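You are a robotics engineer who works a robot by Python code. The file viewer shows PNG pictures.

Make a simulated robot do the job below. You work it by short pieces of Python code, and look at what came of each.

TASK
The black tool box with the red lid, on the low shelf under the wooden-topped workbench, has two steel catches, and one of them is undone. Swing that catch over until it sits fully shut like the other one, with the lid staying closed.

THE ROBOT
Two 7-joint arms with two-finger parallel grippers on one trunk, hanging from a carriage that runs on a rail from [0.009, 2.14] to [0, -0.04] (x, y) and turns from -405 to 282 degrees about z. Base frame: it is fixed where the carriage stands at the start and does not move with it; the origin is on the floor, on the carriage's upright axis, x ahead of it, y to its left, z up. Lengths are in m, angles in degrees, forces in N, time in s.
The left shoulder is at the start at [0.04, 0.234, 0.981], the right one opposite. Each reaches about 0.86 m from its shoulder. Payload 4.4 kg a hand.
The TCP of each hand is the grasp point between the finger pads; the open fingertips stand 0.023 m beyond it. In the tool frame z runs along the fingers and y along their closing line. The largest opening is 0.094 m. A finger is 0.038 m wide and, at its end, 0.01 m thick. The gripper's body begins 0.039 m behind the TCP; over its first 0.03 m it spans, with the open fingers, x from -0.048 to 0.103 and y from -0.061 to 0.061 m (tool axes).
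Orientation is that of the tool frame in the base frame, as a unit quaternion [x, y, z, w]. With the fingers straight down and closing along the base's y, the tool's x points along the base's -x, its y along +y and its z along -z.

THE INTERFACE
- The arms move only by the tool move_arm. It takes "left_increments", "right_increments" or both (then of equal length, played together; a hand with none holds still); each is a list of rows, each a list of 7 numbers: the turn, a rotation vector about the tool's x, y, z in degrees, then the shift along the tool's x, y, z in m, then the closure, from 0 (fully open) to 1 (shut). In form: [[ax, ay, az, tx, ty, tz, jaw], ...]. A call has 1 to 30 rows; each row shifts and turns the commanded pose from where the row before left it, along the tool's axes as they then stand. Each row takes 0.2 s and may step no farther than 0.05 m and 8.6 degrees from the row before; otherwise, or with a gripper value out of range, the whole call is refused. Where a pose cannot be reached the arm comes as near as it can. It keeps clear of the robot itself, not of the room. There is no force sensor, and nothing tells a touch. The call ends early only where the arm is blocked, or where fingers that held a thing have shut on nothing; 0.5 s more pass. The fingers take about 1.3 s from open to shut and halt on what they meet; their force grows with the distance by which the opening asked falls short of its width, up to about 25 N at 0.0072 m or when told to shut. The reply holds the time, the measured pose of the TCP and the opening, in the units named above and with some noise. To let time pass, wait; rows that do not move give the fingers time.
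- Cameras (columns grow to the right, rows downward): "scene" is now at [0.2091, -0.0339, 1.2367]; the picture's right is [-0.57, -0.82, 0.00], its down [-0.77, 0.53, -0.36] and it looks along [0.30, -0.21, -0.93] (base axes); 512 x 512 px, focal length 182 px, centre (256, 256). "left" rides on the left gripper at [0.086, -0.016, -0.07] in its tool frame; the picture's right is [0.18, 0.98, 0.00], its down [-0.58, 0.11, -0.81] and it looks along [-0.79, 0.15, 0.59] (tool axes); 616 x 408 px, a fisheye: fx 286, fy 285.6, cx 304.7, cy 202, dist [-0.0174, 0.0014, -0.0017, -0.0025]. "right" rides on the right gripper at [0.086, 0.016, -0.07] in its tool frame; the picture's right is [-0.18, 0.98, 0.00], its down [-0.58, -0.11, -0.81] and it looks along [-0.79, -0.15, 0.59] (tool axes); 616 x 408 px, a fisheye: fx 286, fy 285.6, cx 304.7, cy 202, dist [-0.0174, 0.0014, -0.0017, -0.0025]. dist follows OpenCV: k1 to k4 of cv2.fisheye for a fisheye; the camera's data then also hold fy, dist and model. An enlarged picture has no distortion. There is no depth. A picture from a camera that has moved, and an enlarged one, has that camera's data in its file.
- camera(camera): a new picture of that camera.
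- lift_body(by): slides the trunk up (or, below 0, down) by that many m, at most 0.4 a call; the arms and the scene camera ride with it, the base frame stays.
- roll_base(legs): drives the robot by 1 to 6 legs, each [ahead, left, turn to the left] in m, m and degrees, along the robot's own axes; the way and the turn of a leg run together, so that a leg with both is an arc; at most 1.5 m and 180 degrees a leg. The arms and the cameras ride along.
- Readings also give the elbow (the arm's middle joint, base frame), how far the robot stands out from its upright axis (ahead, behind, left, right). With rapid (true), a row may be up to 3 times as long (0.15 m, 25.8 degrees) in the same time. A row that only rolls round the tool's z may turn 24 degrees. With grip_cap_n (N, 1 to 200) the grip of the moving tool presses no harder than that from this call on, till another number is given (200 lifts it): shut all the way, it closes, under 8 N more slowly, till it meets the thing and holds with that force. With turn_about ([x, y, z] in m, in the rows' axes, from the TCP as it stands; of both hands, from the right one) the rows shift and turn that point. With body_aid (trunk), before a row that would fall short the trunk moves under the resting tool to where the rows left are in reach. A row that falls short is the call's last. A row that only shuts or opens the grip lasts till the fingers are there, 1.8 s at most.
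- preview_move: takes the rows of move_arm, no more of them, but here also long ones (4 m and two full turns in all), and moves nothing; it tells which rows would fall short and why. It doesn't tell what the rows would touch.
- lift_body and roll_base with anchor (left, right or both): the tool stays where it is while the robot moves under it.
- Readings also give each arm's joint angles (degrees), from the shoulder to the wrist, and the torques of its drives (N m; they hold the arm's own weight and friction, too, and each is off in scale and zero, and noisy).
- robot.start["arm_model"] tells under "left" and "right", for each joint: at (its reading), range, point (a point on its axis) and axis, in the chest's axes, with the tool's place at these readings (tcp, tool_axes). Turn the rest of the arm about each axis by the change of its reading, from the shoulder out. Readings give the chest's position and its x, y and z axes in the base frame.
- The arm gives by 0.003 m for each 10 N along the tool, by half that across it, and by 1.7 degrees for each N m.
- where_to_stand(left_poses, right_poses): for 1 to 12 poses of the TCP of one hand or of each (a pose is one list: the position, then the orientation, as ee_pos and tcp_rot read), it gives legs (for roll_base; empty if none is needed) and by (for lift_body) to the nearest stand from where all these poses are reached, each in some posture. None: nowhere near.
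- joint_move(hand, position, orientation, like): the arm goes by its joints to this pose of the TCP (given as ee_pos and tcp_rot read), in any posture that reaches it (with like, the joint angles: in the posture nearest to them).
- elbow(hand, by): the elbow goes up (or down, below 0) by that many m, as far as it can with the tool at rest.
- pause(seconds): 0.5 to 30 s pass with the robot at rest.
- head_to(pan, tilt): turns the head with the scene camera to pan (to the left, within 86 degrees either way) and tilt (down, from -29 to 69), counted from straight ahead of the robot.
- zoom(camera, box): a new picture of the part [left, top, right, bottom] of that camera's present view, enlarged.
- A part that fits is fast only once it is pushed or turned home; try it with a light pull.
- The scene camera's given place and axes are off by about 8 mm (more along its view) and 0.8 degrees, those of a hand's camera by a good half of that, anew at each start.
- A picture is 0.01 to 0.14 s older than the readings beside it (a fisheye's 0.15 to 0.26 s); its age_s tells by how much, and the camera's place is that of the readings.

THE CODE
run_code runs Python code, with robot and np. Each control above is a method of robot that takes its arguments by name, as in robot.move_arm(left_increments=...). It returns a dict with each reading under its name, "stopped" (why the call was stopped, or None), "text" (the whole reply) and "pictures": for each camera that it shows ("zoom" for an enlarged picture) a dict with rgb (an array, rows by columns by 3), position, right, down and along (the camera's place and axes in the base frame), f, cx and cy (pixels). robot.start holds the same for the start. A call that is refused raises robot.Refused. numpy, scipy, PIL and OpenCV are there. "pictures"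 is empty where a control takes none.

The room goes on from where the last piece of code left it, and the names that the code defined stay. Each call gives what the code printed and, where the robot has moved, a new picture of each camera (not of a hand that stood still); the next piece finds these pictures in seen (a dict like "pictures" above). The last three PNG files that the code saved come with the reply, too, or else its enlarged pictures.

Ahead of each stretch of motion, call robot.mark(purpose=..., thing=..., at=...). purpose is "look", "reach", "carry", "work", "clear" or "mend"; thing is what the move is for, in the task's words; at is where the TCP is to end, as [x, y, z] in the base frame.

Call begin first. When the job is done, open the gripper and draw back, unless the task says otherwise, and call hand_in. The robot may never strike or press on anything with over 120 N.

Request:
begin()

```text
The code runs in /workdir/runs/start0.
time_s: 0.0
left_ee_pos: [0.438, 0.0971, 0.5643]
left_tcp_rot: [0.0, 1.0, 0.001, 0.0]
left_gripper_width: 0.0942
left_joint angles: [10.3, -8.7, -14.1, 101.5, -6.2, -113.6, 13.0]
left_joint torques: [12.3, -4.63, -0.73, 6.32, 0.05, -0.03, -0.04]
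left_elbow: [0.1335, 0.1694, 0.6226]
right_ee_pos: [0.3923, -0.2171, 0.5487]
right_tcp_rot: [0.0, 1.0, 0.0, 0.0]
right_gripper_width: 0.0942
right_joint angles: [13.2, 32.4, -35.2, 112.2, 34.7, -101.8, 41.8]
right_joint torques: [11.39, 4.58, 4.84, 6.74, 0.08, 0.01, 0.09]
right_elbow: [0.1393, -0.4195, 0.6685]
trunk travel left (down, up): [-0.118, 0.652]
robot x, y, heading: [0.0011, -0.0018, -0.1]
stands out: [0.486, 0.094, 0.3, 0.5]
chest position: [-0.0002, -0.0008, 0.9811]
chest axes: [[1.0, 0.0, 0.0], [0.0, 1.0, 0.0], [0.0, 0.0, 1.0]]
head pan, tilt: [-34.6, 68.8]
at 0 s; pictures: scene, right, left
```

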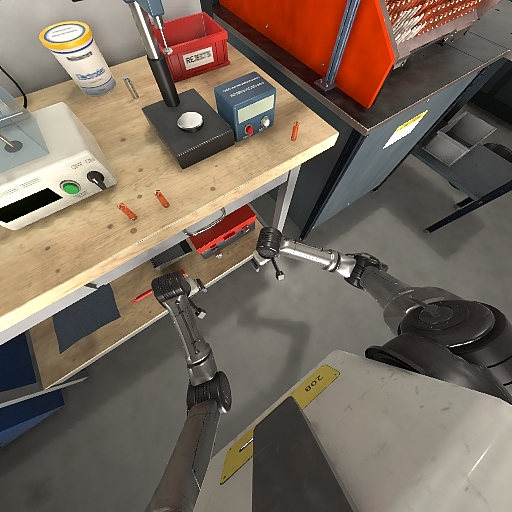

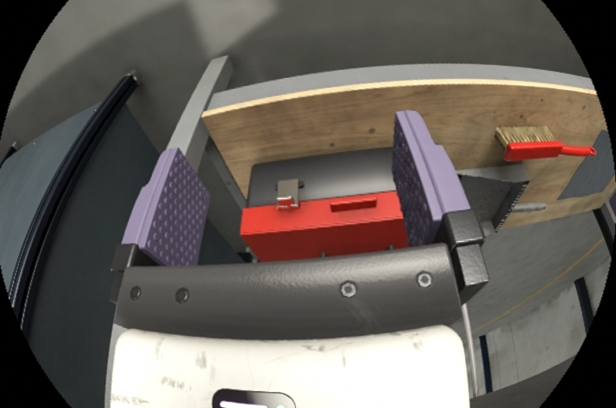

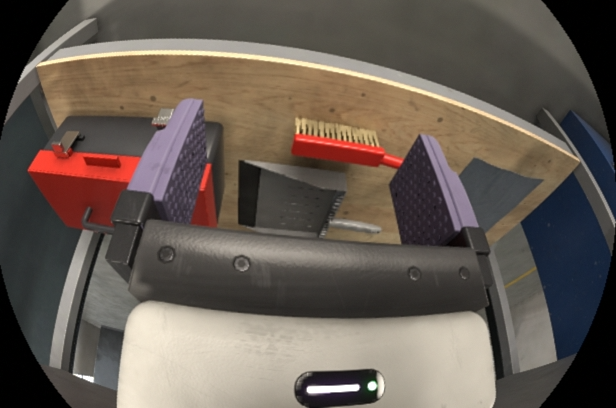

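```python
from PIL import Image
import cv2
print(robot.start.keys())
for k,p in robot.start['pictures'].items():
    print(k,{a:b for a,b in p.items() if a!='rgb'})
print(robot.start['arm_model'])
z1=robot.zoom(camera='scene',box=[180,190,270,280])['pictures']['zoom']
z2=robot.zoom(camera='left',box=[20,80,220,240])['pictures']['zoom']
z3=robot.zoom(camera='right',box=[230,130,420,270])['pictures']['zoom']
for z in (z1,z2,z3): print({a:b for a,b in z.items() if a!='rgb'}, z['rgb'].shape)
```

```text
dict_keys(['stopped', 'text', 'time_s', 'left_ee_pos', 'left_tcp_rot', 'left_gripper_width', 'left_joint angles', 'left_joint torques', 'left_elbow', 'right_ee_pos', 'right_tcp_rot', 'right_gripper_width', 'right_joint angles', 'right_joint torques', 'right_elbow', 'trunk travel left (down, up)', 'robot x, y, heading', 'stands out', 'chest position', 'chest axes', 'head pan, tilt', 'pictures', 'arm_model'])
scene {'position': array([ 0.2091, -0.0339,  1.2367]), 'right': array([-0.5674, -0.8234,  0.    ]), 'down': array([-0.7675,  0.5289, -0.3624]), 'along': array([ 0.2984, -0.2056, -0.932 ]), 'f': 181.6, 'cx': 256.0, 'cy': 256.0, 'age_s': 0.047}
right {'position': array([ 0.3064, -0.1999,  0.6203]), 'right': array([ 1.848e-01,  9.828e-01, -8.000e-04]), 'down': array([ 0.5807, -0.1085,  0.8069]), 'along': array([ 0.7929, -0.1496, -0.5907]), 'f': 286.0, 'cx': 304.7, 'cy': 202.0, 'fy': 285.6, 'dist': array([-0.0174,  0.0014, -0.0017, -0.0025]), 'model': 'fisheye', 'age_s': 0.206}
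left {'position': array([0.3525, 0.0797, 0.6324]), 'right': array([-1.841e-01,  9.829e-01,  2.000e-04]), 'down': array([0.5825, 0.109 , 0.8055]), 'along': array([ 0.7917,  0.1484, -0.5926]), 'f': 286.0, 'cx': 304.7, 'cy': 202.0, 'fy': 285.6, 'dist': array([-0.0174,  0.0014, -0.0017, -0.0025]), 'model': 'fisheye', 'age_s': 0.188}
{'left': {'at': [10.34, -8.66, -14.14, 101.48, -6.24, -113.56, 13.03], 'range': [[-66.0, 170.0], [-23.0, 147.0], [-147.0, 147.0], [2.0, 144.0], [-164.0, 164.0], [-115.0, 115.0], [-172.0, 172.0]], 'point': [[0.04, 0.1614, 0.0], [0.04, 0.2343, 0.0], [0.0599, 0.2174, -0.1092], [0.1361, 0.1704, -0.3576], [0.2405, 0.1428, -0.3445], [0.4381, 0.097, -0.2561], [0.4381, 0.097, -0.3111]], 'axis': [[0.0, -1.0, 0.0], [0.9838, 0.0, 0.1795], [-0.1775, 0.1505, 0.9725], [-0.2665, -0.9587, 0.0997], [-0.8931, 0.2067, -0.3996], [-0.2255, -0.9742, 0.0001], [0.0001, 0.0001, 1.0]], 'slides': [False, False, False, False, False, False, False], 'tcp': [0.4381, 0.097, -0.4181], 'tool_axes': [[-1.0, -0.0001, 0.0001], [-0.0001, 1.0, -0.0001], [-0.0001, -0.0001, -1.0]]}, 'right': {'at': [13.2, 32.36, -35.15, 112.16, 34.68, -101.84, 41.79], 'range': [[-66.0, 170.0], [-23.0, 147.0], [-147.0, 147.0], [2.0, 144.0], [-164.0, 164.0], [-115.0, 115.0], [-172.0, 172.0]], 'point': [[0.04, -0.1614, 0.0], [0.04, -0.2344, 0.0], [0.0617, -0.2945, -0.0924], [0.1393, -0.4196, -0.3115], [0.2311, -0.3614, -0.3153], [0.3926, -0.217, -0.2699], [0.3927, -0.2171, -0.3249]], 'axis': [[0.0, -1.0, 0.0], [-0.9736, 0.0, -0.2284], [0.1929, -0.5353, -0.8224], [0.4606, -0.6906, 0.5576], [0.7297, 0.6523, 0.2052], [0.6664, -0.7456, 0.0008], [0.0005, -0.0006, -1.0]], 'slides': [False, False, False, False, False, False, False], 'tcp': [0.3927, -0.2171, -0.4319], 'tool_axes': [[-1.0, 0.0, -0.0005], [0.0, 1.0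, -0.0006], [0.0005, -0.0006, -1.0]]}}
{'position': array([ 0.2091, -0.0339,  1.2367]), 'right': array([-0.5674, -0.8234,  0.    ]), 'down': array([-0.7675,  0.5289, -0.3624]), 'along': array([ 0.2984, -0.2056, -0.932 ]), 'f': 1033.2, 'cx': 432.4, 'cy': 375.5, 'age_s': 0.047} (512, 512, 3)
{'position': array([0.3525, 0.0797, 0.6324]), 'right': array([-1.841e-01,  9.829e-01,  2.000e-04]), 'down': array([0.5825, 0.109 , 0.8055]), 'along': array([ 0.7917,  0.1484, -0.5926]), 'f': 392.8, 'cx': 736.7, 'cy': 422.9, 'age_s': 0.188} (616, 616, 3)
{'position': array([ 0.3064, -0.1999,  0.6203]), 'right': array([ 1.848e-01,  9.828e-01, -8.000e-04]), 'down': array([ 0.5807, -0.1085,  0.8069]), 'along': array([ 0.7929, -0.1496, -0.5907]), 'f': 864.2, 'cx': 236.7, 'cy': 314.7, 'age_s': 0.206} (616, 616, 3)
at 0 s; pictures: 002_zoom.png, 003_zoom.png, 004_zoom.png
```

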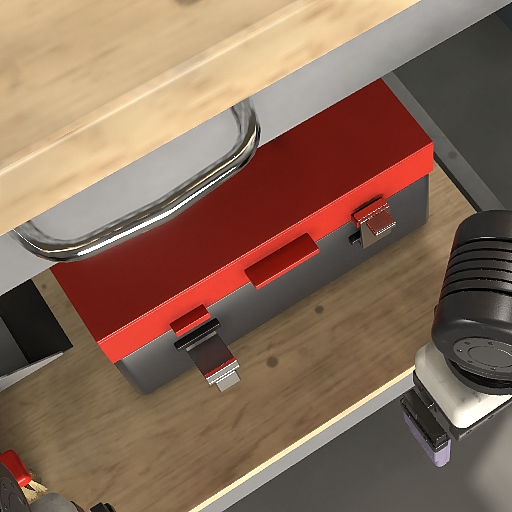

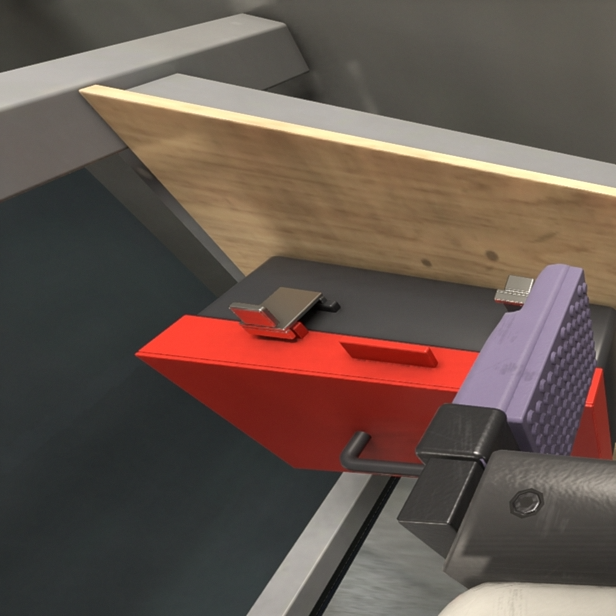

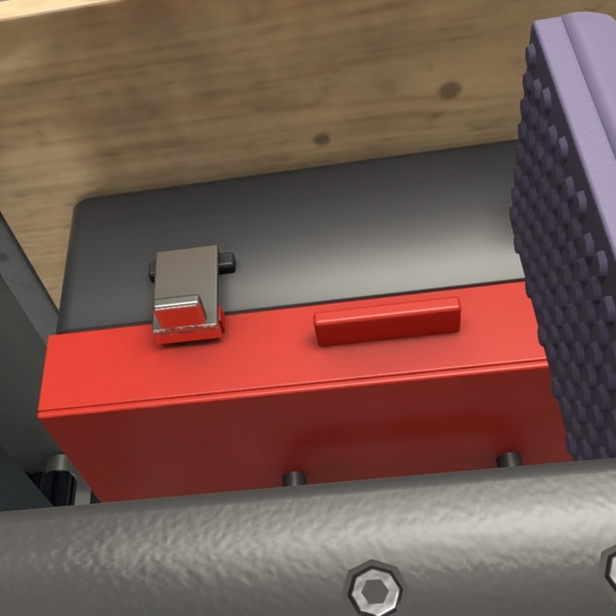

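```python
def Z(cam,box,name=None):
    z=robot.zoom(camera=cam,box=box)['pictures']['zoom']
    return z
s1=Z('scene',[204,238,232,266]); s2=Z('scene',[233,216,261,244]); l1=Z('left',[140,95,190,145])
for z in (s1,s2,l1): print({a:b for a,b in z.items() if a!='rgb'}, z['rgb'].shape)
```

```text
{'position': array([ 0.2091, -0.0339,  1.2367]), 'right': array([-0.5674, -0.8234,  0.    ]), 'down': array([-0.7675,  0.5289, -0.3624]), 'along': array([ 0.2984, -0.2056, -0.932 ]), 'f': 2905.8, 'cx': 864.0, 'cy': 320.0, 'age_s': 0.047} (512, 512, 3)
{'position': array([ 0.2091, -0.0339,  1.2367]), 'right': array([-0.5674, -0.8234,  0.    ]), 'down': array([-0.7675,  0.5289, -0.3624]), 'along': array([ 0.2984, -0.2056, -0.932 ]), 'f': 2905.8, 'cx': 400.0, 'cy': 672.0, 'age_s': 0.047} (512, 512, 3)
{'position': array([0.3525, 0.0797, 0.6324]), 'right': array([-1.841e-01,  9.829e-01,  2.000e-04]), 'down': array([0.5825, 0.109 , 0.8055]), 'along': array([ 0.7917,  0.1484, -0.5926]), 'f': 2297.9, 'cx': 1603.6, 'cy': 1074.9, 'age_s': 0.188} (616, 616, 3)
at 0 s; pictures: 005_zoom.png, 006_zoom.png, 007_zoom.png
```

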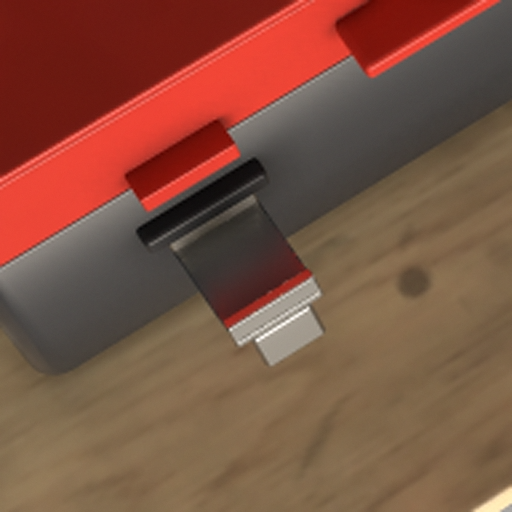

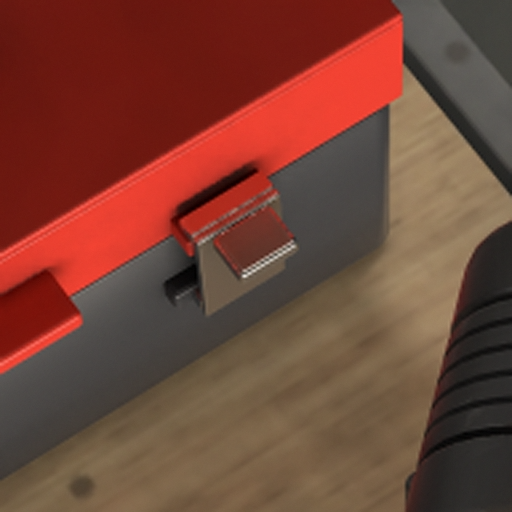

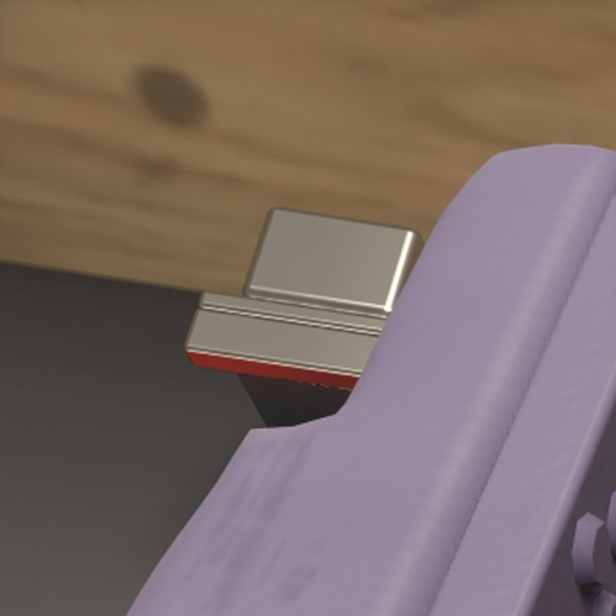

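```python
r1=Z('right',[262,168,318,224]); l2=Z('left',[42,120,94,172]); s3=Z('scene',[100,130,340,370])
for z in (r1,l2,s3): print({a:b for a,b in z.items() if a!='rgb'}, z['rgb'].shape)
```

```text
{'position': array([ 0.3064, -0.1999,  0.6203]), 'right': array([ 1.848e-01,  9.828e-01, -8.000e-04]), 'down': array([ 0.5807, -0.1085,  0.8069]), 'along': array([ 0.7929, -0.1496, -0.5907]), 'f': 2297.9, 'cx': 427.8, 'cy': 357.1, 'age_s': 0.206} (616, 616, 3)
{'position': array([0.3525, 0.0797, 0.6324]), 'right': array([-1.841e-01,  9.829e-01,  2.000e-04]), 'down': array([0.5825, 0.109 , 0.8055]), 'along': array([ 0.7917,  0.1484, -0.5926]), 'f': 1229.1, 'cx': 1753.3, 'cy': 662.8, 'age_s': 0.188} (616, 616, 3)
{'position': array([ 0.2091, -0.0339,  1.2367]), 'right': array([-0.5674, -0.8234,  0.    ]), 'down': array([-0.7675,  0.5289, -0.3624]), 'along': array([ 0.2984, -0.2056, -0.932 ]), 'f': 387.4, 'cx': 332.8, 'cy': 268.8, 'age_s': 0.047} (512, 512, 3)
at 0 s; pictures: 008_zoom.png, 009_zoom.png, 010_zoom.png
```

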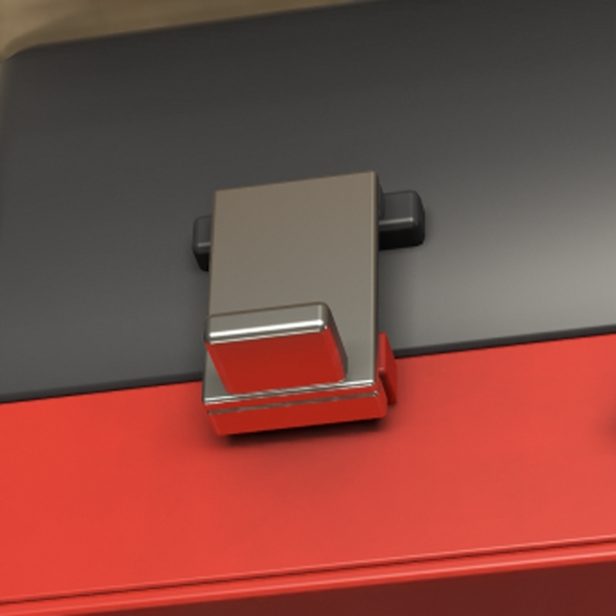

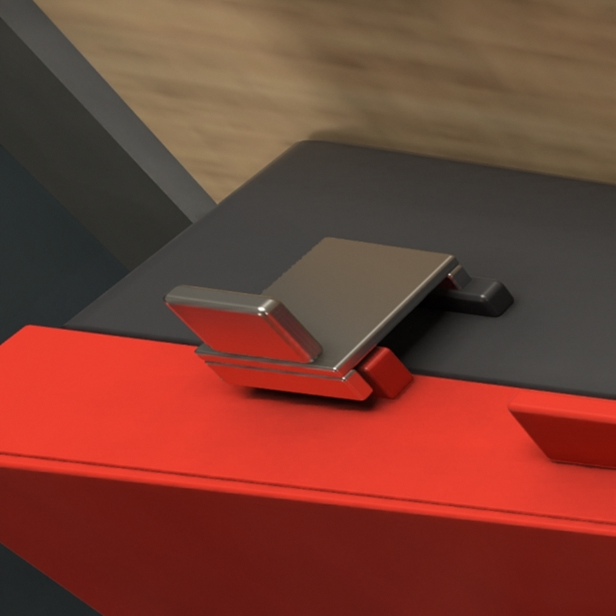

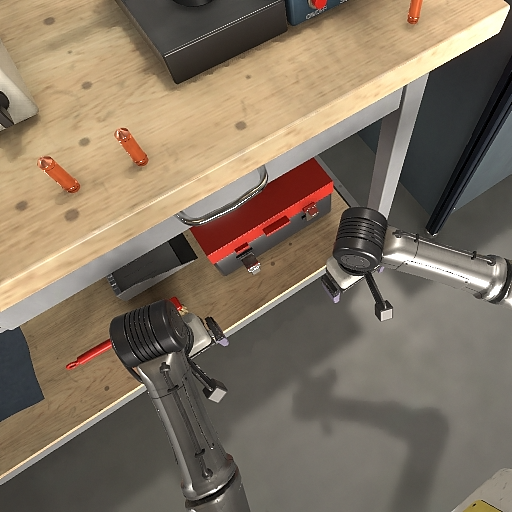

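```python
np.set_printoptions(precision=4,suppress=True)
def ray(z,u,v):
    d=z['right']*(u-z['cx'])/z['f']+z['down']*(v-z['cy'])/z['f']+z['along']
    return z['position'],d/np.linalg.norm(d)
def tri(*obs):
    A=np.zeros((3,3));b=np.zeros(3);rs=[ray(*o) for o in obs]
    for p,d in rs:
        M=np.eye(3)-np.outer(d,d);A+=M;b+=M@p
    x=np.linalg.solve(A,b)
    return x,np.array([np.linalg.norm(np.cross(x-p,d)) for p,d in rs])
def proj(z,X):
    d=np.array(X)-z['position'];w=d@z['along']
    return np.array([z['cx']+z['f']*(d@z['right'])/w,z['cy']+z['f']*(d@z['down'])/w])
def onpl(z,u,v,ax,val):
    p,d=ray(z,u,v);return p+d*(val-p[ax])/d[ax]
P={
'knot1':[(z1,272,362),(z2,491,256),(z3,450,90)],
'knot2':[(z1,319,310),(z2,427,262),(z3,321,139)],
'lid top R':[(z1,433,143),(z2,137,353),(z3,39,412)],
'lid bot R':[(z1,433,171),(z2,187,316),(z3,49,336)],
'shut plate bottom L':[(s2,207,316),(l2,457,256),(r1,376,171)],
'shut plate bottom R':[(s2,285,270),(l2,325,238),(r1,216,191)],
'shut plate top L':[(s2,196,242),(l2,338,372),(r1,376,383)],
'shut plate top R':[(s2,277,195),(l2,197,350),(r1,203,401)],
'shut tab tip top L':[(s2,243,274),(l2,265,311),(r1,325,327)],
'shut tab tip top R':[(s2,296,242),(l2,166,300),(r1,208,339)],
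'grip L outer top':[(s1,370,70),(z3,460,306),(z2,430,350)],
'grip R outer top':[(s2,80,315),(z3,315,321),(l2,510,406)],
'open hook R':[(s1,312,276),(l1,186,350)],
'open plate R':[(s1,321,293),(l1,203,293)],
'open tab tip R':[(s1,325,333),(l1,270,209)],
'open tab base R':[(s1,310,307),(l1,245,293)],
'hinge L shut':[(s2,170,295),(l2,495,283),(r1,419,192)],
}
for k,o in P.items():
    print(k,*tri(*o), ' | pairs', [tri(o[i],o[j])[0] for i in range(len(o)) for j in range(i)] if len(o)>2 else '')
```

```text
knot1 [ 0.6366 -0.1353  0.2337] [0.0099 0.0047 0.0063]  | pairs [array([ 0.6244, -0.126 ,  0.2543]), array([ 0.6503, -0.1331,  0.2142]), array([ 0.6374, -0.141 ,  0.2319])]
knot2 [ 0.6586 -0.2084  0.2337] [0.0106 0.0046 0.0079]  | pairs [array([ 0.6484, -0.1977,  0.2492]), array([ 0.6702, -0.2087,  0.2194]), array([ 0.6615, -0.2157,  0.229 ])]
lid top R [ 0.6697 -0.3638  0.3962] [0.0098 0.004  0.0081]  | pairs [array([ 0.667 , -0.356 ,  0.3989]), array([ 0.6719, -0.3636,  0.3968]), array([ 0.6746, -0.3746,  0.3914])]
lid bot R [ 0.6703 -0.3643  0.3475] [0.0099 0.0037 0.0091]  | pairs [array([ 0.6668, -0.3553,  0.3515]), array([ 0.6709, -0.3636,  0.3498]), array([ 0.6779, -0.3774,  0.34  ])]
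shut plate bottom L [ 0.6563 -0.269   0.3083] [0.0098 0.0039 0.0081]  | pairs [array([ 0.6499, -0.2595,  0.3165]), array([ 0.6621, -0.2696,  0.3037]), array([ 0.6607, -0.2777,  0.3029])]
shut plate bottom R [ 0.6542 -0.3018  0.3107] [0.01   0.0038 0.0084]  | pairs [array([ 0.6486, -0.2921,  0.3181]), array([ 0.6588, -0.3025,  0.3077]), array([ 0.6592, -0.3117,  0.3044])]
shut plate top L [ 0.6557 -0.2683  0.3626] [0.0098 0.004  0.0079]  | pairs [array([ 0.6502, -0.2594,  0.3688]), array([ 0.661 , -0.2686,  0.3593]), array([ 0.6595, -0.2766,  0.3585])]
shut plate top R [ 0.6543 -0.3013  0.3632] [0.0102 0.0044 0.0086]  | pairs [array([ 0.6496, -0.2923,  0.3682]), array([ 0.6582, -0.3015,  0.3619]), array([ 0.6588, -0.3111,  0.3582])]
shut tab tip top L [ 0.6367 -0.2743  0.3619] [0.0092 0.0042 0.0079]  | pairs [array([ 0.6319, -0.266 ,  0.3669]), array([ 0.6408, -0.2744,  0.3601]), array([ 0.6402, -0.2824,  0.3577])]
shut tab tip top R [ 0.6358 -0.2959  0.3629] [0.0095 0.0039 0.0081]  | pairs [array([ 0.6314, -0.2872,  0.3681]), array([ 0.6396, -0.2962,  0.3614]), array([ 0.6401, -0.3051,  0.358 ])]
grip L outer top [ 0.6545 -0.1494  0.366 ] [0.0081 0.0072 0.004 ]  | pairs [array([ 0.659 , -0.1485,  0.3637]), array([ 0.6476, -0.1431,  0.372 ]), array([ 0.6573, -0.1547,  0.3639])]
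grip R outer top [ 0.6517 -0.2189  0.37  ] [0.0094 0.0073 0.0037]  | pairs [array([ 0.6581, -0.2188,  0.3649]), array([ 0.645 , -0.2104,  0.3775]), array([ 0.6548, -0.2259,  0.3669])]
open hook R [ 0.6123 -0.0924  0.3331] [0.0048 0.0048]  | pairs 
open plate R [ 0.6095 -0.0924  0.323 ] [0.005 0.005]  | pairs 
open tab tip R [ 0.6035 -0.0866  0.3071] [0.0045 0.0045]  | pairs 
open tab base R [ 0.6081 -0.0865  0.3225] [0.0044 0.0044]  | pairs 
hinge L shut [ 0.6686 -0.2634  0.3067] [0.0115 0.0063 0.0067]  | pairs [array([ 0.6621, -0.2544,  0.316 ]), array([ 0.6823, -0.265 ,  0.2934]), array([ 0.6675, -0.2699,  0.3048])]
at 0 s; pictures: none, as the robot has not moved
```

```python
f1=Z('right',[100,130,250,280]); f2=Z('right',[360,100,510,250]); f3=Z('scene',[240,222,300,282])
for z in (f1,f2,f3): print({a:b for a,b in z.items() if a!='rgb'}, z['rgb'].shape)
```

```text
{'position': array([ 0.3064, -0.1999,  0.6203]), 'right': array([ 0.1848,  0.9828, -0.0008]), 'down': array([ 0.5807, -0.1085,  0.8069]), 'along': array([ 0.7929, -0.1496, -0.5907]), 'f': 855.8, 'cx': 781.8, 'cy': 295.6, 'age_s': 0.206} (616, 616, 3)
{'position': array([ 0.3064, -0.1999,  0.6203]), 'right': array([ 0.1848,  0.9828, -0.0008]), 'down': array([ 0.5807, -0.1085,  0.8069]), 'along': array([ 0.7929, -0.1496, -0.5907]), 'f': 825.3, 'cx': -162.5, 'cy': 414.6, 'age_s': 0.206} (616, 616, 3)
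{'position': array([ 0.2091, -0.0339,  1.2367]), 'right': array([-0.5674, -0.8234,  0.    ]), 'down': array([-0.7675,  0.5289, -0.3624]), 'along': array([ 0.2984, -0.2056, -0.932 ]), 'f': 1549.7, 'cx': 136.5, 'cy': 290.1, 'age_s': 0.047} (512, 512, 3)
at 0 s; pictures: 011_zoom.png, 012_zoom.png, 013_zoom.png
```

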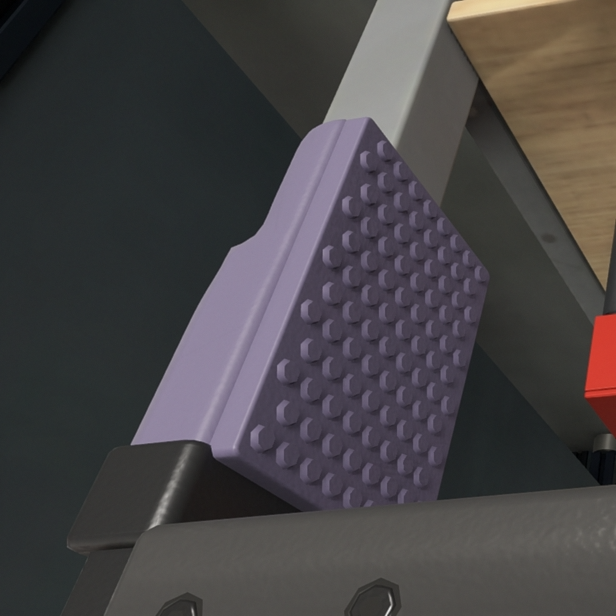

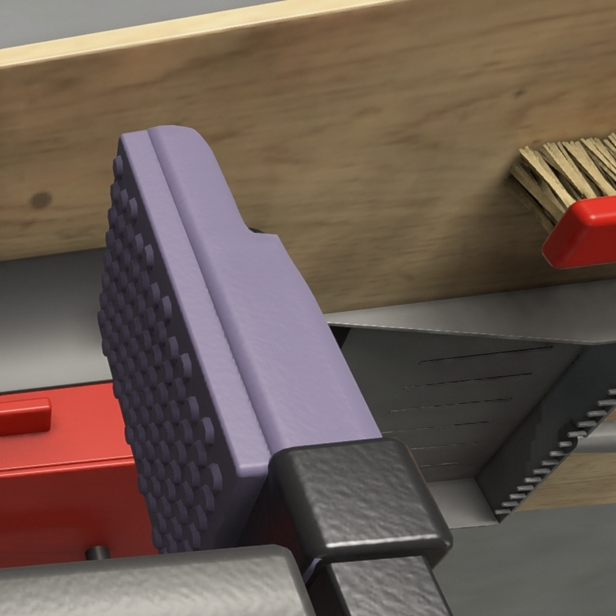

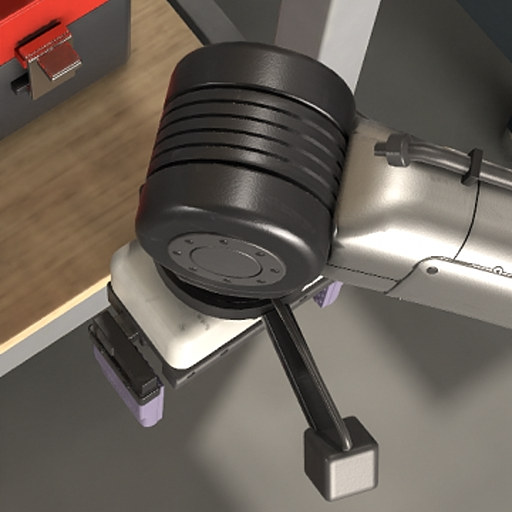

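```python
from scipy.spatial.transform import Rotation as Rot
S=robot.start
TR=(np.array(S['right_ee_pos']),Rot.from_quat(S['right_tcp_rot']).as_matrix())
TL=(np.array(S['left_ee_pos']),Rot.from_quat(S['left_tcp_rot']).as_matrix())
def t2b(T,p): return T[0]+T[1]@np.array(p)
for z,sg in ((f1,-1),(f2,1)):
    for c in ([0.019,sg*0.048,0.023],[-0.019,sg*0.048,0.023],[0.019,sg*0.048,-0.023]):
        print(c,proj(z,t2b(TR,c)))
for sg in (1,-1):
    for c in ([0.019,sg*0.048,0.023],[0.019,sg*0.057,0.023],[-0.019,sg*0.057,0.023]):
        print('scene',c,proj(f3,t2b(TR,c)))
print('cam in tool',TR[1].T@(f1['position']-TR[0]),TL[1].T@(l1['position']-TL[0]))
g1=Z('left',[110,85,230,205]); g2=Z('left',[370,120,500,250]); g3=Z('scene',[150,262,220,332])
for z,sg in ((g1,-1),(g2,1)):
    for c in ([0.019,sg*0.048,0.023],[-0.019,sg*0.048,0.023],[0.019,sg*0.048,-0.023]):
        print(c,proj(z,t2b(TL,c)))
for sg in (1,-1):
    for c in ([0.019,sg*0.048,0.023],[0.019,sg*0.057,0.023],[-0.019,sg*0.057,0.023]):
        print('scene',c,proj(g3,t2b(TL,c)))
```

```text
[0.019, -0.048, 0.023] [409.4237  76.3144]
[-0.019, -0.048, 0.023] [525.2063 247.6189]
[0.019, -0.048, -0.023] [298.5056 358.3323]
[0.019, 0.048, 0.023] [175.3892  91.6106]
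[-0.019, 0.048, 0.023] [142.7737 299.4483]
[0.019, 0.048, -0.023] [294.0071 374.9285]
scene [0.019, 0.048, 0.023] [174.5518 416.1296]
scene [0.019, 0.057, 0.023] [159.0775 426.4469]
scene [-0.019, 0.057, 0.023] [114.1211 364.0342]
scene [0.019, -0.048, 0.023] [334.9176 309.2088]
scene [0.019, -0.057, 0.023] [349.5255 299.4693]
scene [-0.019, -0.057, 0.023] [303.1374 240.8147]
cam in tool [ 0.0859  0.0172 -0.0716] [ 0.0855 -0.0173 -0.0681]
[0.019, -0.048, 0.023] [470.748  197.3863]
[-0.019, -0.048, 0.023] [511.666  447.2923]
[0.019, -0.048, -0.023] [320.219  553.2368]
[0.019, 0.048, 0.023] [212.2613 150.8958]
[-0.019, 0.048, 0.023] [ 73.8705 348.5686]
[0.019, 0.048, -0.023] [347.1363 491.2466]
scene [0.019, 0.048, 0.023] [249.8829 321.9418]
scene [0.019, 0.057, 0.023] [233.7733 332.3554]
scene [-0.019, 0.057, 0.023] [200.8437 269.4136]
scene [0.019, -0.048, 0.023] [416.3225 214.3509]
scene [0.019, -0.057, 0.023] [431.4376 204.5802]
scene [-0.019, -0.057, 0.023] [396.4392 145.7934]
at 0 s; pictures: 014_zoom.png, 015_zoom.png, 016_zoom.png
```

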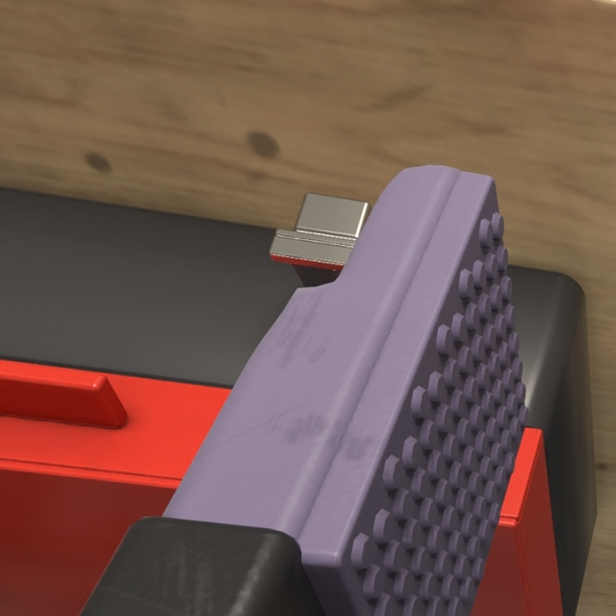

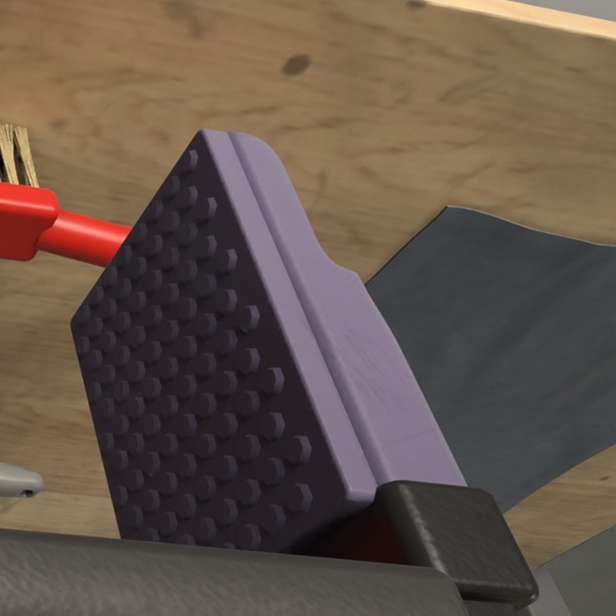

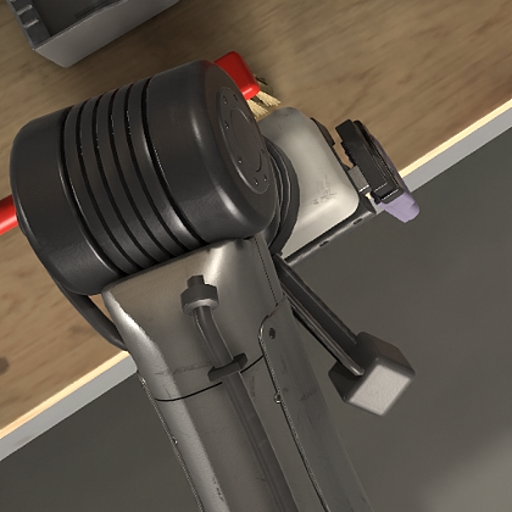

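```python
from scipy.optimize import least_squares
for z in (z1,s1,s2,s3,f3,g3): z['cam']=0
for z in (z2,l1,l2,g1,g2): z['cam']=1
for z in (z3,r1,f1,f2): z['cam']=2
def corr(z,c):
    c=c[z['cam']]
    R=np.stack([z['right'],z['down'],z['along']],1)
    R2=R@Rot.from_rotvec(c[3:]).as_matrix()
    o=dict(z);o['position']=z['position']+R@c[:3];o['right'],o['down'],o['along']=R2.T
    return o
P['grip L outer top']=[(s1,370,72),(z3,460,304),(g1,103,390)]
del P['hinge L shut']
P['shelf corner R']=[(z2,80,92),(f1,448,19)]
P['lid top L']=[(z1,99,341),(g1,517,522)]
P['lid bot L']=[(z1,114,362),(g1,541,430)]
keys=list(P)
# finger obs: (pic,T,sx,sy,end,u,v)
FO=[(f1,TR,1,-1,1,370,118),(f1,TR,-1,-1,1,490,274),(f1,TR,1,-1,-1,237,452),
    (f2,TR,1,1,1,121,134),(f2,TR,-1,1,1,99,322),(f2,TR,1,1,-1,238,471),
    (g1,TL,1,-1,1,494,177),(g1,TL,-1,-1,1,528,425),(g1,TL,1,-1,-1,339,560),
    (g2,TL,1,1,1,200,129),(g2,TL,-1,1,1,70,322),(g2,TL,1,1,-1,347,497),
    (f3,TR,1,1,1,162,420),(g3,TL,1,-1,1,406,222)]
def res(x):
    c=x[:18].reshape(3,6);fx,fy,fz,fb=x[18:22];X=x[22:].reshape(-1,3);r=[]
    r+=list(c[0]/np.array([.006,.006,.01,.01,.01,.01]))
    for i in (1,2): r+=list(c[i]/np.array([.004,.004,.006,.007,.007,.007]))
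    r+=[(fx-.019)/.0005,(fy-.048)/.0007,(fz-.023)/.0005,(fb+.023)/.003]
    for k,Xk in zip(keys,X):
        for z,u,v in P[k]:
            s=max(1.5,z['f']*0.0012)
            r+=list((proj(corr(z,c),Xk)-[u,v])/s)
    for z,T,sx,sy,e,u,v in FO:
        r+=list((proj(corr(z,c),t2b(T,[sx*fx,sy*fy,fz if e>0 else fb]))-[u,v])/3)
    D=dict(zip(keys,X))
    r+=[(D['lid top R'][2]-D['lid top L'][2])/.001,(D['knot1'][2]-D['knot2'][2])/.001,(D['knot1'][2]-D['shelf corner R'][2])/.001]
    return np.array(r)
x0=np.r_[np.zeros(18),.019,.048,.023,-.023,np.concatenate([tri(*P[k])[0] for k in keys])]
sol=least_squares(res,x0,loss='soft_l1',x_scale=0.01)
C=sol.x[:18].reshape(3,6);print(C,sol.x[18:22],np.abs(sol.fun).max(),np.sqrt((sol.fun**2).mean()))
D=dict(zip(keys,sol.x[22:].reshape(-1,3)))
for k in keys: print(k,D[k])
```

```text
[[ 0.0004 -0.0047  0.     -0.0045  0.0083  0.0091]
 [-0.0013  0.0037 -0.0032  0.0005  0.0048  0.0003]
 [ 0.0052 -0.0056 -0.001  -0.0075  0.0067  0.0091]] [ 0.0186  0.0477  0.0231 -0.0279] 2.039345328530544 0.4933057207517938
knot1 [ 0.6294 -0.1336  0.2439]
knot2 [ 0.6512 -0.2058  0.2439]
lid top R [ 0.6672 -0.3635  0.3969]
lid bot R [ 0.6682 -0.3639  0.3485]
shut plate bottom L [ 0.6513 -0.2669  0.3133]
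shut plate bottom R [ 0.6499 -0.2999  0.3147]
shut plate top L [ 0.6509 -0.2667  0.3666]
shut plate top R [ 0.6503 -0.3002  0.366 ]
shut tab tip top L [ 0.6321 -0.2724  0.3657]
shut tab tip top R [ 0.6319 -0.2943  0.366 ]
grip L outer top [ 0.6479 -0.1482  0.3739]
grip R outer top [ 0.6463 -0.2173  0.3752]
open hook R [ 0.6148 -0.0986  0.3288]
open plate R [ 0.6121 -0.099   0.3179]
open tab tip R [ 0.6066 -0.093   0.3012]
open tab base R [ 0.6109 -0.0926  0.3176]
shelf corner R [ 0.5407 -0.4084  0.2437]
lid top L [ 0.6703 -0.003   0.3967]
lid bot L [ 0.67   -0.0033  0.348 ]
at 0 s; pictures: none, as the robot has not moved
```

```python
cs3=corr(s3,C);cz1=corr(z1,C);cz2=corr(z2,C)
print('shelf edge',onpl(cz1,190,510,2,.2437),onpl(cz1,412,370,2,.2437))
print('leg foot',onpl(cz2,245,14,2,0),onpl(cz2,285,23,2,0),onpl(cz2,310,68,2,0))
for nm,(u,v) in dict(leg1=(407,88),leg2=(428,75),apron_bottom=(330,137),drawer_bottom=(255,192),drawer_bottomL=(190,228)).items():
    print(nm,[onpl(cs3,u,v,0,x) for x in (.52,.53,.54)])
for nm,(u,v) in dict(top_edge=(300,120),top_edge_low=(300,143),corner=(508,5),handle=(235,203)).items():
    print(nm,[onpl(cs3,u,v,2,x) for x in (.7,.75,.8,.85)])
def Rp(p,yaw=0):
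    # fingers point ahead, p degrees below level; camera below
    p=np.radians(p);z=np.array([np.cos(p),0,-np.sin(p)]);y=np.array([0,1.,0]);x=np.cross(y,z)
    return Rot.from_euler('z',yaw,degrees=True).as_matrix()@np.stack([x,y,z],1)
for p in (20,30,40,50):
    R=Rp(p);q=list(Rot.from_matrix(R).as_quat())
    corner=R@np.array([-.019,0,.023])
    poses=[list(np.array(c)-corner)+q for c in ([.59,-.083,.29],[.625,-.083,.30],[.652,-.083,.35])]
    print(p,robot.where_to_stand(right_poses=[[float(a) for a in b] for b in poses])['text'])
Z('scene',[170,150,320,300]);
```

```text
shelf edge [0.543  0.0155 0.2437] [ 0.5387 -0.2468  0.2437]
leg foot [ 0.5382 -0.4499  0.    ] [ 0.538  -0.4108  0.    ] [ 0.5774 -0.4089  0.    ]
leg1 [array([ 0.52  , -0.3908,  0.7992]), array([ 0.53  , -0.4023,  0.7849]), array([ 0.54  , -0.4138,  0.7706])]
leg2 [array([ 0.52  , -0.4307,  0.8016]), array([ 0.53  , -0.4435,  0.7874]), array([ 0.54  , -0.4563,  0.7732])]
apron_bottom [array([ 0.52  , -0.2515,  0.7878]), array([ 0.53  , -0.2584,  0.7732]), array([ 0.54  , -0.2654,  0.7585])]
drawer_bottom [array([ 0.52  , -0.1209,  0.7619]), array([ 0.53  , -0.1236,  0.7464]), array([ 0.54  , -0.1263,  0.7309])]
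drawer_bottomL [array([ 0.52  , -0.0185,  0.7651]), array([ 0.53  , -0.018 ,  0.7497]), array([ 0.54  , -0.0174,  0.7343])]
top_edge [array([ 0.6399, -0.2715,  0.7   ]), array([ 0.6002, -0.2497,  0.75  ]), array([ 0.5605, -0.2279,  0.8   ]), array([ 0.5208, -0.2061,  0.85  ])]
top_edge_low [array([ 0.5989, -0.2444,  0.7   ]), array([ 0.563 , -0.2251,  0.75  ]), array([ 0.5271, -0.2058,  0.8   ]), array([ 0.4913, -0.1865,  0.85  ])]
corner [array([ 0.6426, -0.7768,  0.7   ]), array([ 0.6026, -0.7081,  0.75  ]), array([ 0.5627, -0.6394,  0.8   ]), array([ 0.5227, -0.5706,  0.85  ])]
handle [array([ 0.5608, -0.0953,  0.7   ]), array([ 0.5285, -0.0899,  0.75  ]), array([ 0.4961, -0.0844,  0.8   ]), array([ 0.4638, -0.079 ,  0.85  ])]
20 legs: [[0.0, 0.0, 60.0]]
by: -0.1
30 legs: [[0.0, 0.0, 60.0]]
by: -0.1
40 legs: [[0.0003, 0.0711, 0.0], [0.0, 0.0, 30.0]]
by: -0.1
50 legs: [[0.0, 0.0, 30.0]]
by: -0.1
at 0 s; pictures: scene, 021_zoom.png
```

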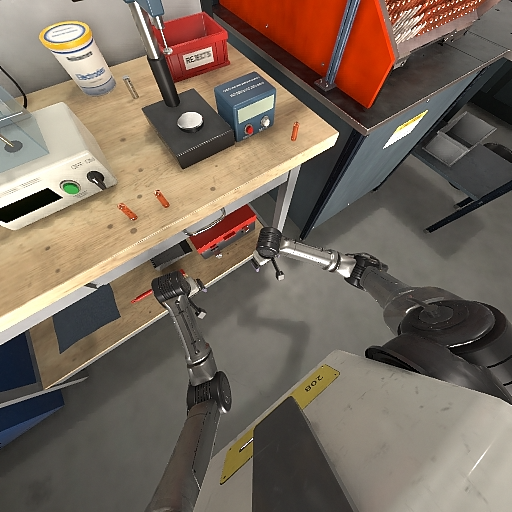

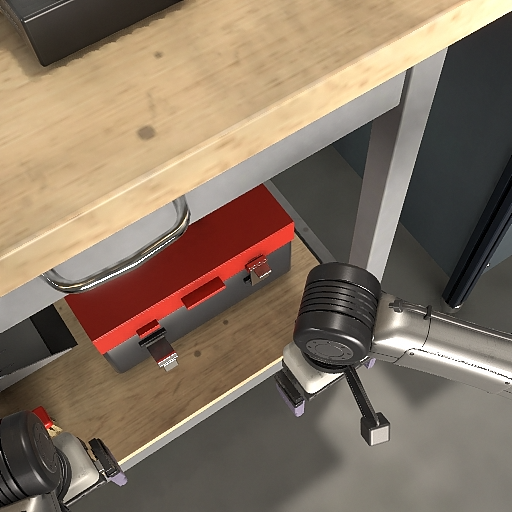

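```python
AM=S['arm_model']['right']
def fk(q):
    R=np.eye(3);t=np.zeros(3);pts=[]
    for i in range(7):
        a=np.array(AM['axis'][i]);p=np.array(AM['point'][i]);pts.append(R@p+t)
        Ri=Rot.from_rotvec(a/np.linalg.norm(a)*np.radians(q[i]-AM['at'][i])).as_matrix()
        t=t+R@(p-Ri@p);R=R@Ri
    return R@np.array(AM['tcp'])+t,R@np.array(AM['tool_axes']).T,np.array(pts)
rg=np.array(AM['range'])
def ik(p,R,q0,ch):
    def f(q):
        a,b,_=fk(q);return np.r_[(a+ch-p)*1000,Rot.from_matrix(b.T@R).as_rotvec()*300,(q-q0)*0.003]
    s=least_squares(f,np.clip(q0,rg[:,0]+1,rg[:,1]-1),bounds=(rg[:,0],rg[:,1]));return s.x,np.abs(s.fun[:6]).max()
ch=np.array([0,0,0.981-0.115])
for roll in (0,90,-90):
    q=np.array(AM['at']);print('roll',roll)
    for p,pos in ((30,[.55,-.083,.31]),(30,[.593,-.083,.292]),(38,[.595,-.083,.335]),(45,[.616,-.083,.364])):
        R=Rp(p)@Rot.from_euler('z',roll,degrees=True).as_matrix()
        q,e=ik(np.array(pos),R,q,ch);print(p,q.round(0),round(e,2),'elbow',fk(q)[2][3]+ch,'cam',np.array(pos)+R@[.086,.016,-.07])
# finger back profile
cf2=corr(f2,C)
for u,v in ((121,134),(150,127),(185,127),(200,138),(212,160),(240,220),(252,232),(277,236),(300,270),(327,320),(380,437),(398,440),(452,545)):
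    p,d=ray(cf2,u,v);p=TR[1].T@(p-TR[0]);d=TR[1].T@d;print((p+d*(0.0186-p[0])/d[0])[1:])
```

```text
roll 0
30 [ 21.  12. -57.  66. -41. -42.  86.] 0.0 elbow [ 0.1901 -0.2848  0.5252] cam [ 0.4464 -0.067   0.2705]
30 [ 27.   6. -57.  50. -45. -35.  93.] 0.0 elbow [ 0.2254 -0.249   0.5395] cam [ 0.4894 -0.067   0.2525]
38 [ 30.  12. -60.  65. -19. -45.  73.] 0.0 elbow [ 0.2381 -0.2853  0.5508] cam [ 0.4869 -0.067   0.3103]
45 [ 35.  13. -60.  66.  -4. -50.  63.] 0.0 elbow [ 0.2643 -0.2891  0.5696] cam [ 0.5057 -0.067   0.3527]
roll 90
30 [  7. -23.  11.  66. -23. -11.  87.] 0.0 elbow [ 0.1116 -0.0937  0.525 ] cam [0.4974 0.003  0.3589]
30 [ 18. -23.  21.  50. -29.  -4.  88.] 0.0 elbow [ 0.1732 -0.0983  0.5421] cam [0.5404 0.003  0.3409]
38 [ 15. -23.  12.  65. -25. -25.  89.] 0.0 elbow [ 0.1571 -0.0941  0.5377] cam [0.5497 0.003  0.3907]
45 [ 19. -23.  11.  66. -25. -38.  89.] 0.0 elbow [ 0.182  -0.0937  0.5478] cam [0.5778 0.003  0.4248]
roll -90
30 [ 35.  16. -84.  66. -31. -52.  14.] 0.0 elbow [ 0.2523 -0.3104  0.5654] cam [ 0.4814 -0.169   0.3311]
30 [ 37.  10. -84.  50. -33. -43.  18.] 0.0 elbow [ 0.2699 -0.2685  0.5707] cam [ 0.5244 -0.169   0.3131]
38 [ 42.  16. -85.  65. -11. -49.   3.] 0.0 elbow [ 0.2897 -0.3062  0.5946] cam [ 0.53   -0.169   0.3655]
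45 [ 47.  16. -85.  66.   5. -50.  -8.] 0.0 elbow [ 0.3126 -0.3102  0.6188] cam [ 0.5552 -0.169   0.4022]
[0.0477 0.0228]
[0.0514 0.0232]
[0.0554 0.0221]
[0.0565 0.0196]
[0.0568 0.0152]
[0.057  0.0044]
[0.0577 0.0022]
[0.0599 0.0011]
[ 0.0606 -0.0043]
[ 0.0609 -0.0115]
[ 0.0606 -0.0258]
[ 0.062  -0.0263]
[ 0.0621 -0.0369]
at 0 s; pictures: none, as the robot has not moved
```

```python
def Rh(p): return Rp(p)@Rot.from_euler('z',-90,degrees=True).as_matrix()
def pose(r): return np.array(r['right_ee_pos']),Rot.from_quat(r['right_tcp_rot']).as_matrix()
def rows(T,poses,jaws):
    p,R=T;out=[]
    if np.isscalar(jaws): jaws=[jaws]*len(poses)
    for (p2,R2),j in zip(poses,jaws):
        out.append([float(a) for a in np.r_[Rot.from_matrix(R.T@R2).as_rotvec(degrees=True),R.T@(p2-p),j]]);p,R=p2,R2
    return out
def ease(n,k=0.5):
    t=np.arange(1,n+1)/n;return (1-k)*t+k*(3*t*t-2*t**3)
def line(T,T2,n,k=0.5):
    w=Rot.from_matrix(T[1].T@T2[1]).as_rotvec()
    return [(T[0]+s*(T2[0]-T[0]),T[1]@Rot.from_rotvec(s*w).as_matrix()) for s in ease(n,k)]
PRE=(np.array([.555,-.083,.305]),Rh(32))
robot.mark(purpose='reach',thing='the undone steel catch of the tool box',at=[.555,-.083,.305])
r=robot.lift_body(by=-0.115);print(r['text'])
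T=pose(r);path=line(T,PRE,17)
rw=rows(T,path,np.clip(np.arange(1,18)/11,0,1))
print(robot.preview_move(right_increments=rw)['text'])
for p,R in path[::2]: print(p,p+R@[.1,.016,-.07])
```

```text
time_s: 1.9
left_ee_pos: [0.4385, 0.0972, 0.4483]
left_tcp_rot: [0.0, 1.0, 0.001, 0.0]
left_gripper_width: 0.0942
left_joint angles: [10.4, -8.7, -14.1, 101.4, -6.3, -113.6, 13.0]
left_joint torques: [11.77, -4.45, -0.62, 6.11, 0.06, 0.06, -0.02]
left_elbow: [0.1371, 0.1704, 0.5077]
right_ee_pos: [0.3936, -0.2176, 0.4357]
right_tcp_rot: [0.0, 1.0, 0.0, 0.001]
right_gripper_width: 0.0942
right_joint angles: [13.2, 32.4, -35.2, 112.2, 34.7, -101.9, 41.9]
right_joint torques: [10.81, 4.04, 4.88, 6.34, -0.02, 0.09, 0.02]
right_elbow: [0.1393, -0.4215, 0.5536]
trunk travel left (down, up): [-0.003, 0.767]
robot x, y, heading: [0.0011, -0.0018, -0.1]
stands out: [0.487, 0.094, 0.3, 0.501]
chest position: [-0.0008, 0.0001, 0.8672]
chest axes: [[1.0, 0.0, 0.0002], [0.0, 1.0, -0.0001], [-0.0002, 0.0001, 1.0]]
head pan, tilt: [-34.6, 68.8]
every row is in reach
[ 0.3992 -0.213   0.4312] [ 0.2965 -0.2001  0.4979]
[ 0.4145 -0.2002  0.4188] [ 0.306  -0.1969  0.4769]
[ 0.4342 -0.1838  0.4028] [ 0.3213 -0.1946  0.4507]
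[ 0.4566 -0.1651  0.3847] [ 0.3429 -0.1937  0.4222]
[ 0.4802 -0.1454  0.3655] [ 0.3707 -0.1935  0.3946]
[ 0.5035 -0.126   0.3467] [ 0.4028 -0.1927  0.3704]
[ 0.5247 -0.1083  0.3295] [ 0.4357 -0.1905  0.3511]
[ 0.5424 -0.0935  0.3152] [ 0.4652 -0.1868  0.3372]
[ 0.555 -0.083  0.305] [ 0.4872 -0.183   0.3285]
at 2 s; pictures: scene, right, left
```

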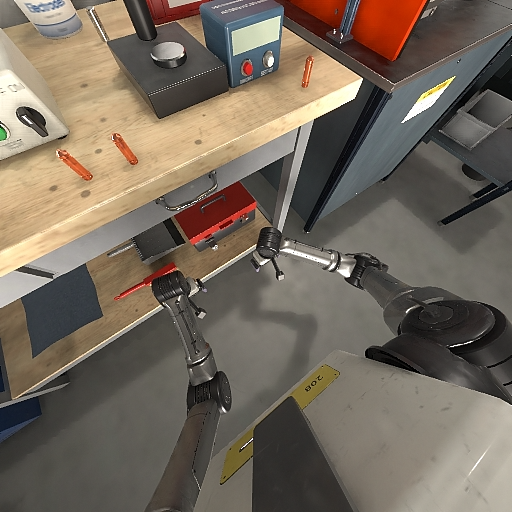

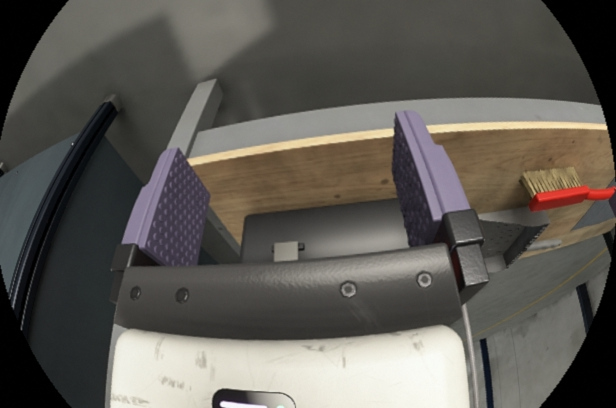

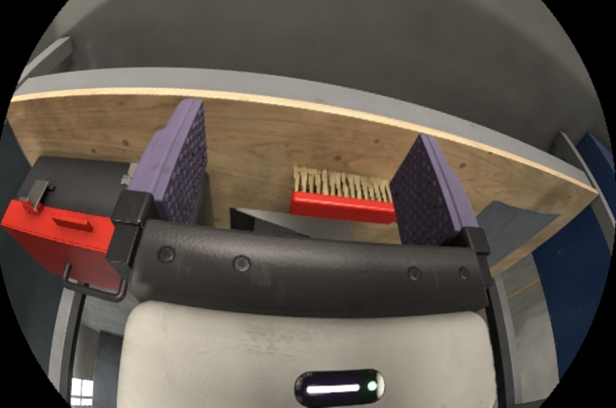

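```python
a1=Z('scene',[198,228,230,260]);a1['cam']=0
a2=Z('left',[95,140,165,210]);a2['cam']=1
a3=Z('right',[255,150,405,280]);a3['cam']=2
for z in (a1,a2,a3):
    print('--')
    for k in keys:
        uv=proj(corr(z,C),D[k])
        if (uv>0).all() and (uv<z['rgb'].shape[0]).all(): print(k,uv.round(0))
```

```text
--
knot1 [430. 283.]
grip L outer top [370.  26.]
open hook R [312. 264.]
open plate R [324. 285.]
open tab tip R [327. 331.]
open tab base R [308. 299.]
--
knot1 [289. 111.]
open hook R [265. 369.]
open plate R [282. 317.]
open tab tip R [340. 241.]
open tab base R [316. 317.]
--
knot1 [526. 175.]
knot2 [333. 233.]
shut plate bottom L [180. 407.]
shut plate bottom R [ 90. 418.]
shut plate top L [180. 550.]
shut plate top R [ 82. 555.]
shut tab tip top L [151. 528.]
shut tab tip top R [ 84. 534.]
grip L outer top [552. 540.]
grip R outer top [329. 559.]
at 2 s; pictures: 026_zoom.png, 027_zoom.png, 028_zoom.png
```

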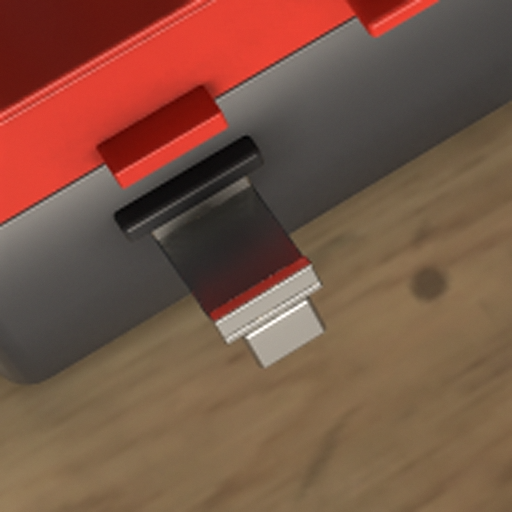

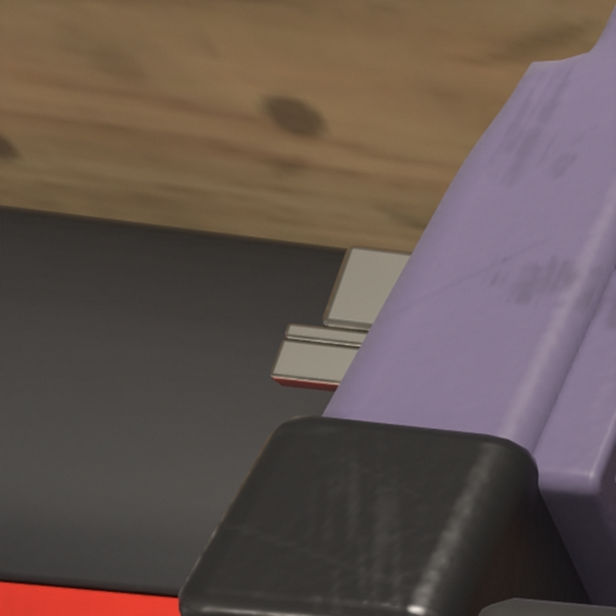

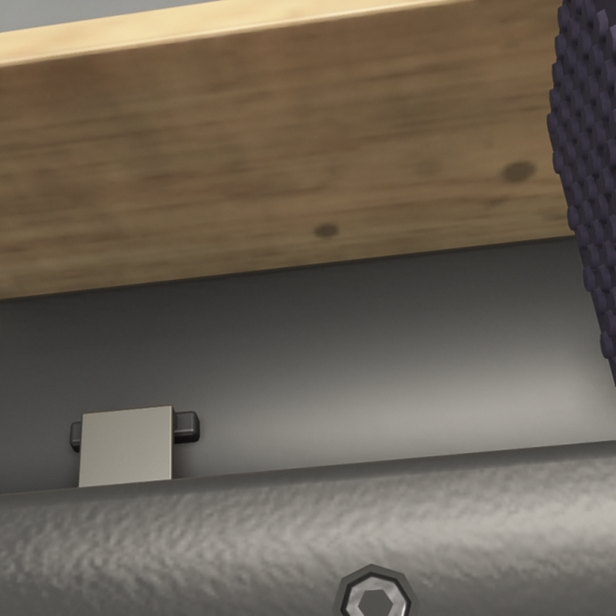

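```python
r=robot.move_arm(right_increments=rw);print(r['text'])
T=pose(r)
b1=Z('right',[200,60,440,300]);b1['cam']=2
b2=Z('scene',[190,222,250,282]);b2['cam']=0
for z in (b1,b2):
    print('--')
    for k in keys:
        uv=proj(corr(z,C),D[k])
        if (uv>0).all() and (uv<z['rgb'].shape[0]).all(): print(k,uv.round(0))
```

```text
time_s: 6.0
left_ee_pos: [0.4383, 0.0967, 0.449]
left_tcp_rot: [0.0, 1.0, 0.001, 0.0]
left_gripper_width: 0.0942
left_joint angles: [10.3, -8.7, -14.1, 101.4, -6.3, -113.5, 13.0]
left_joint torques: [12.4, -4.98, -0.64, 6.32, 0.06, 0.0, -0.02]
left_elbow: [0.1371, 0.1704, 0.5077]
right_ee_pos: [0.5538, -0.0827, 0.3038]
right_tcp_rot: [-0.617, 0.62, -0.343, 0.342]
right_gripper_width: 0.0001
right_joint angles: [34.0, 15.5, -81.5, 64.6, -28.7, -49.6, 10.9]
right_joint torques: [15.88, -0.18, 4.96, 5.15, -0.42, -0.14, 0.0]
right_elbow: [0.2503, -0.3028, 0.5647]
right joints allow a turn about the tool's z of: [200.0, -220.0]
trunk travel left (down, up): [-0.003, 0.767]
robot x, y, heading: [0.0011, -0.0018, -0.1]
stands out: [0.578, 0.094, 0.3, 0.381]
chest position: [-0.0011, 0.0002, 0.8673]
chest axes: [[1.0, 0.0, 0.0], [0.0, 1.0, 0.0], [0.0, 0.0, 1.0]]
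head pan, tilt: [-34.6, 68.8]
--
open plate R [ 21. 185.]
open tab tip R [111. 182.]
open tab base R [ 39. 210.]
lid bot L [ 29. 360.]
--
knot1 [297. 201.]
knot2 [376. 116.]
shut plate bottom L [449.  10.]
grip L outer top [265.  64.]
grip R outer top [372.   2.]
open hook R [234. 191.]
open plate R [241. 202.]
open tab tip R [242. 227.]
open tab base R [232. 210.]
lid bot L [ 26. 193.]
at 6 s; pictures: scene, right, 030_zoom.png, 031_zoom.png
```

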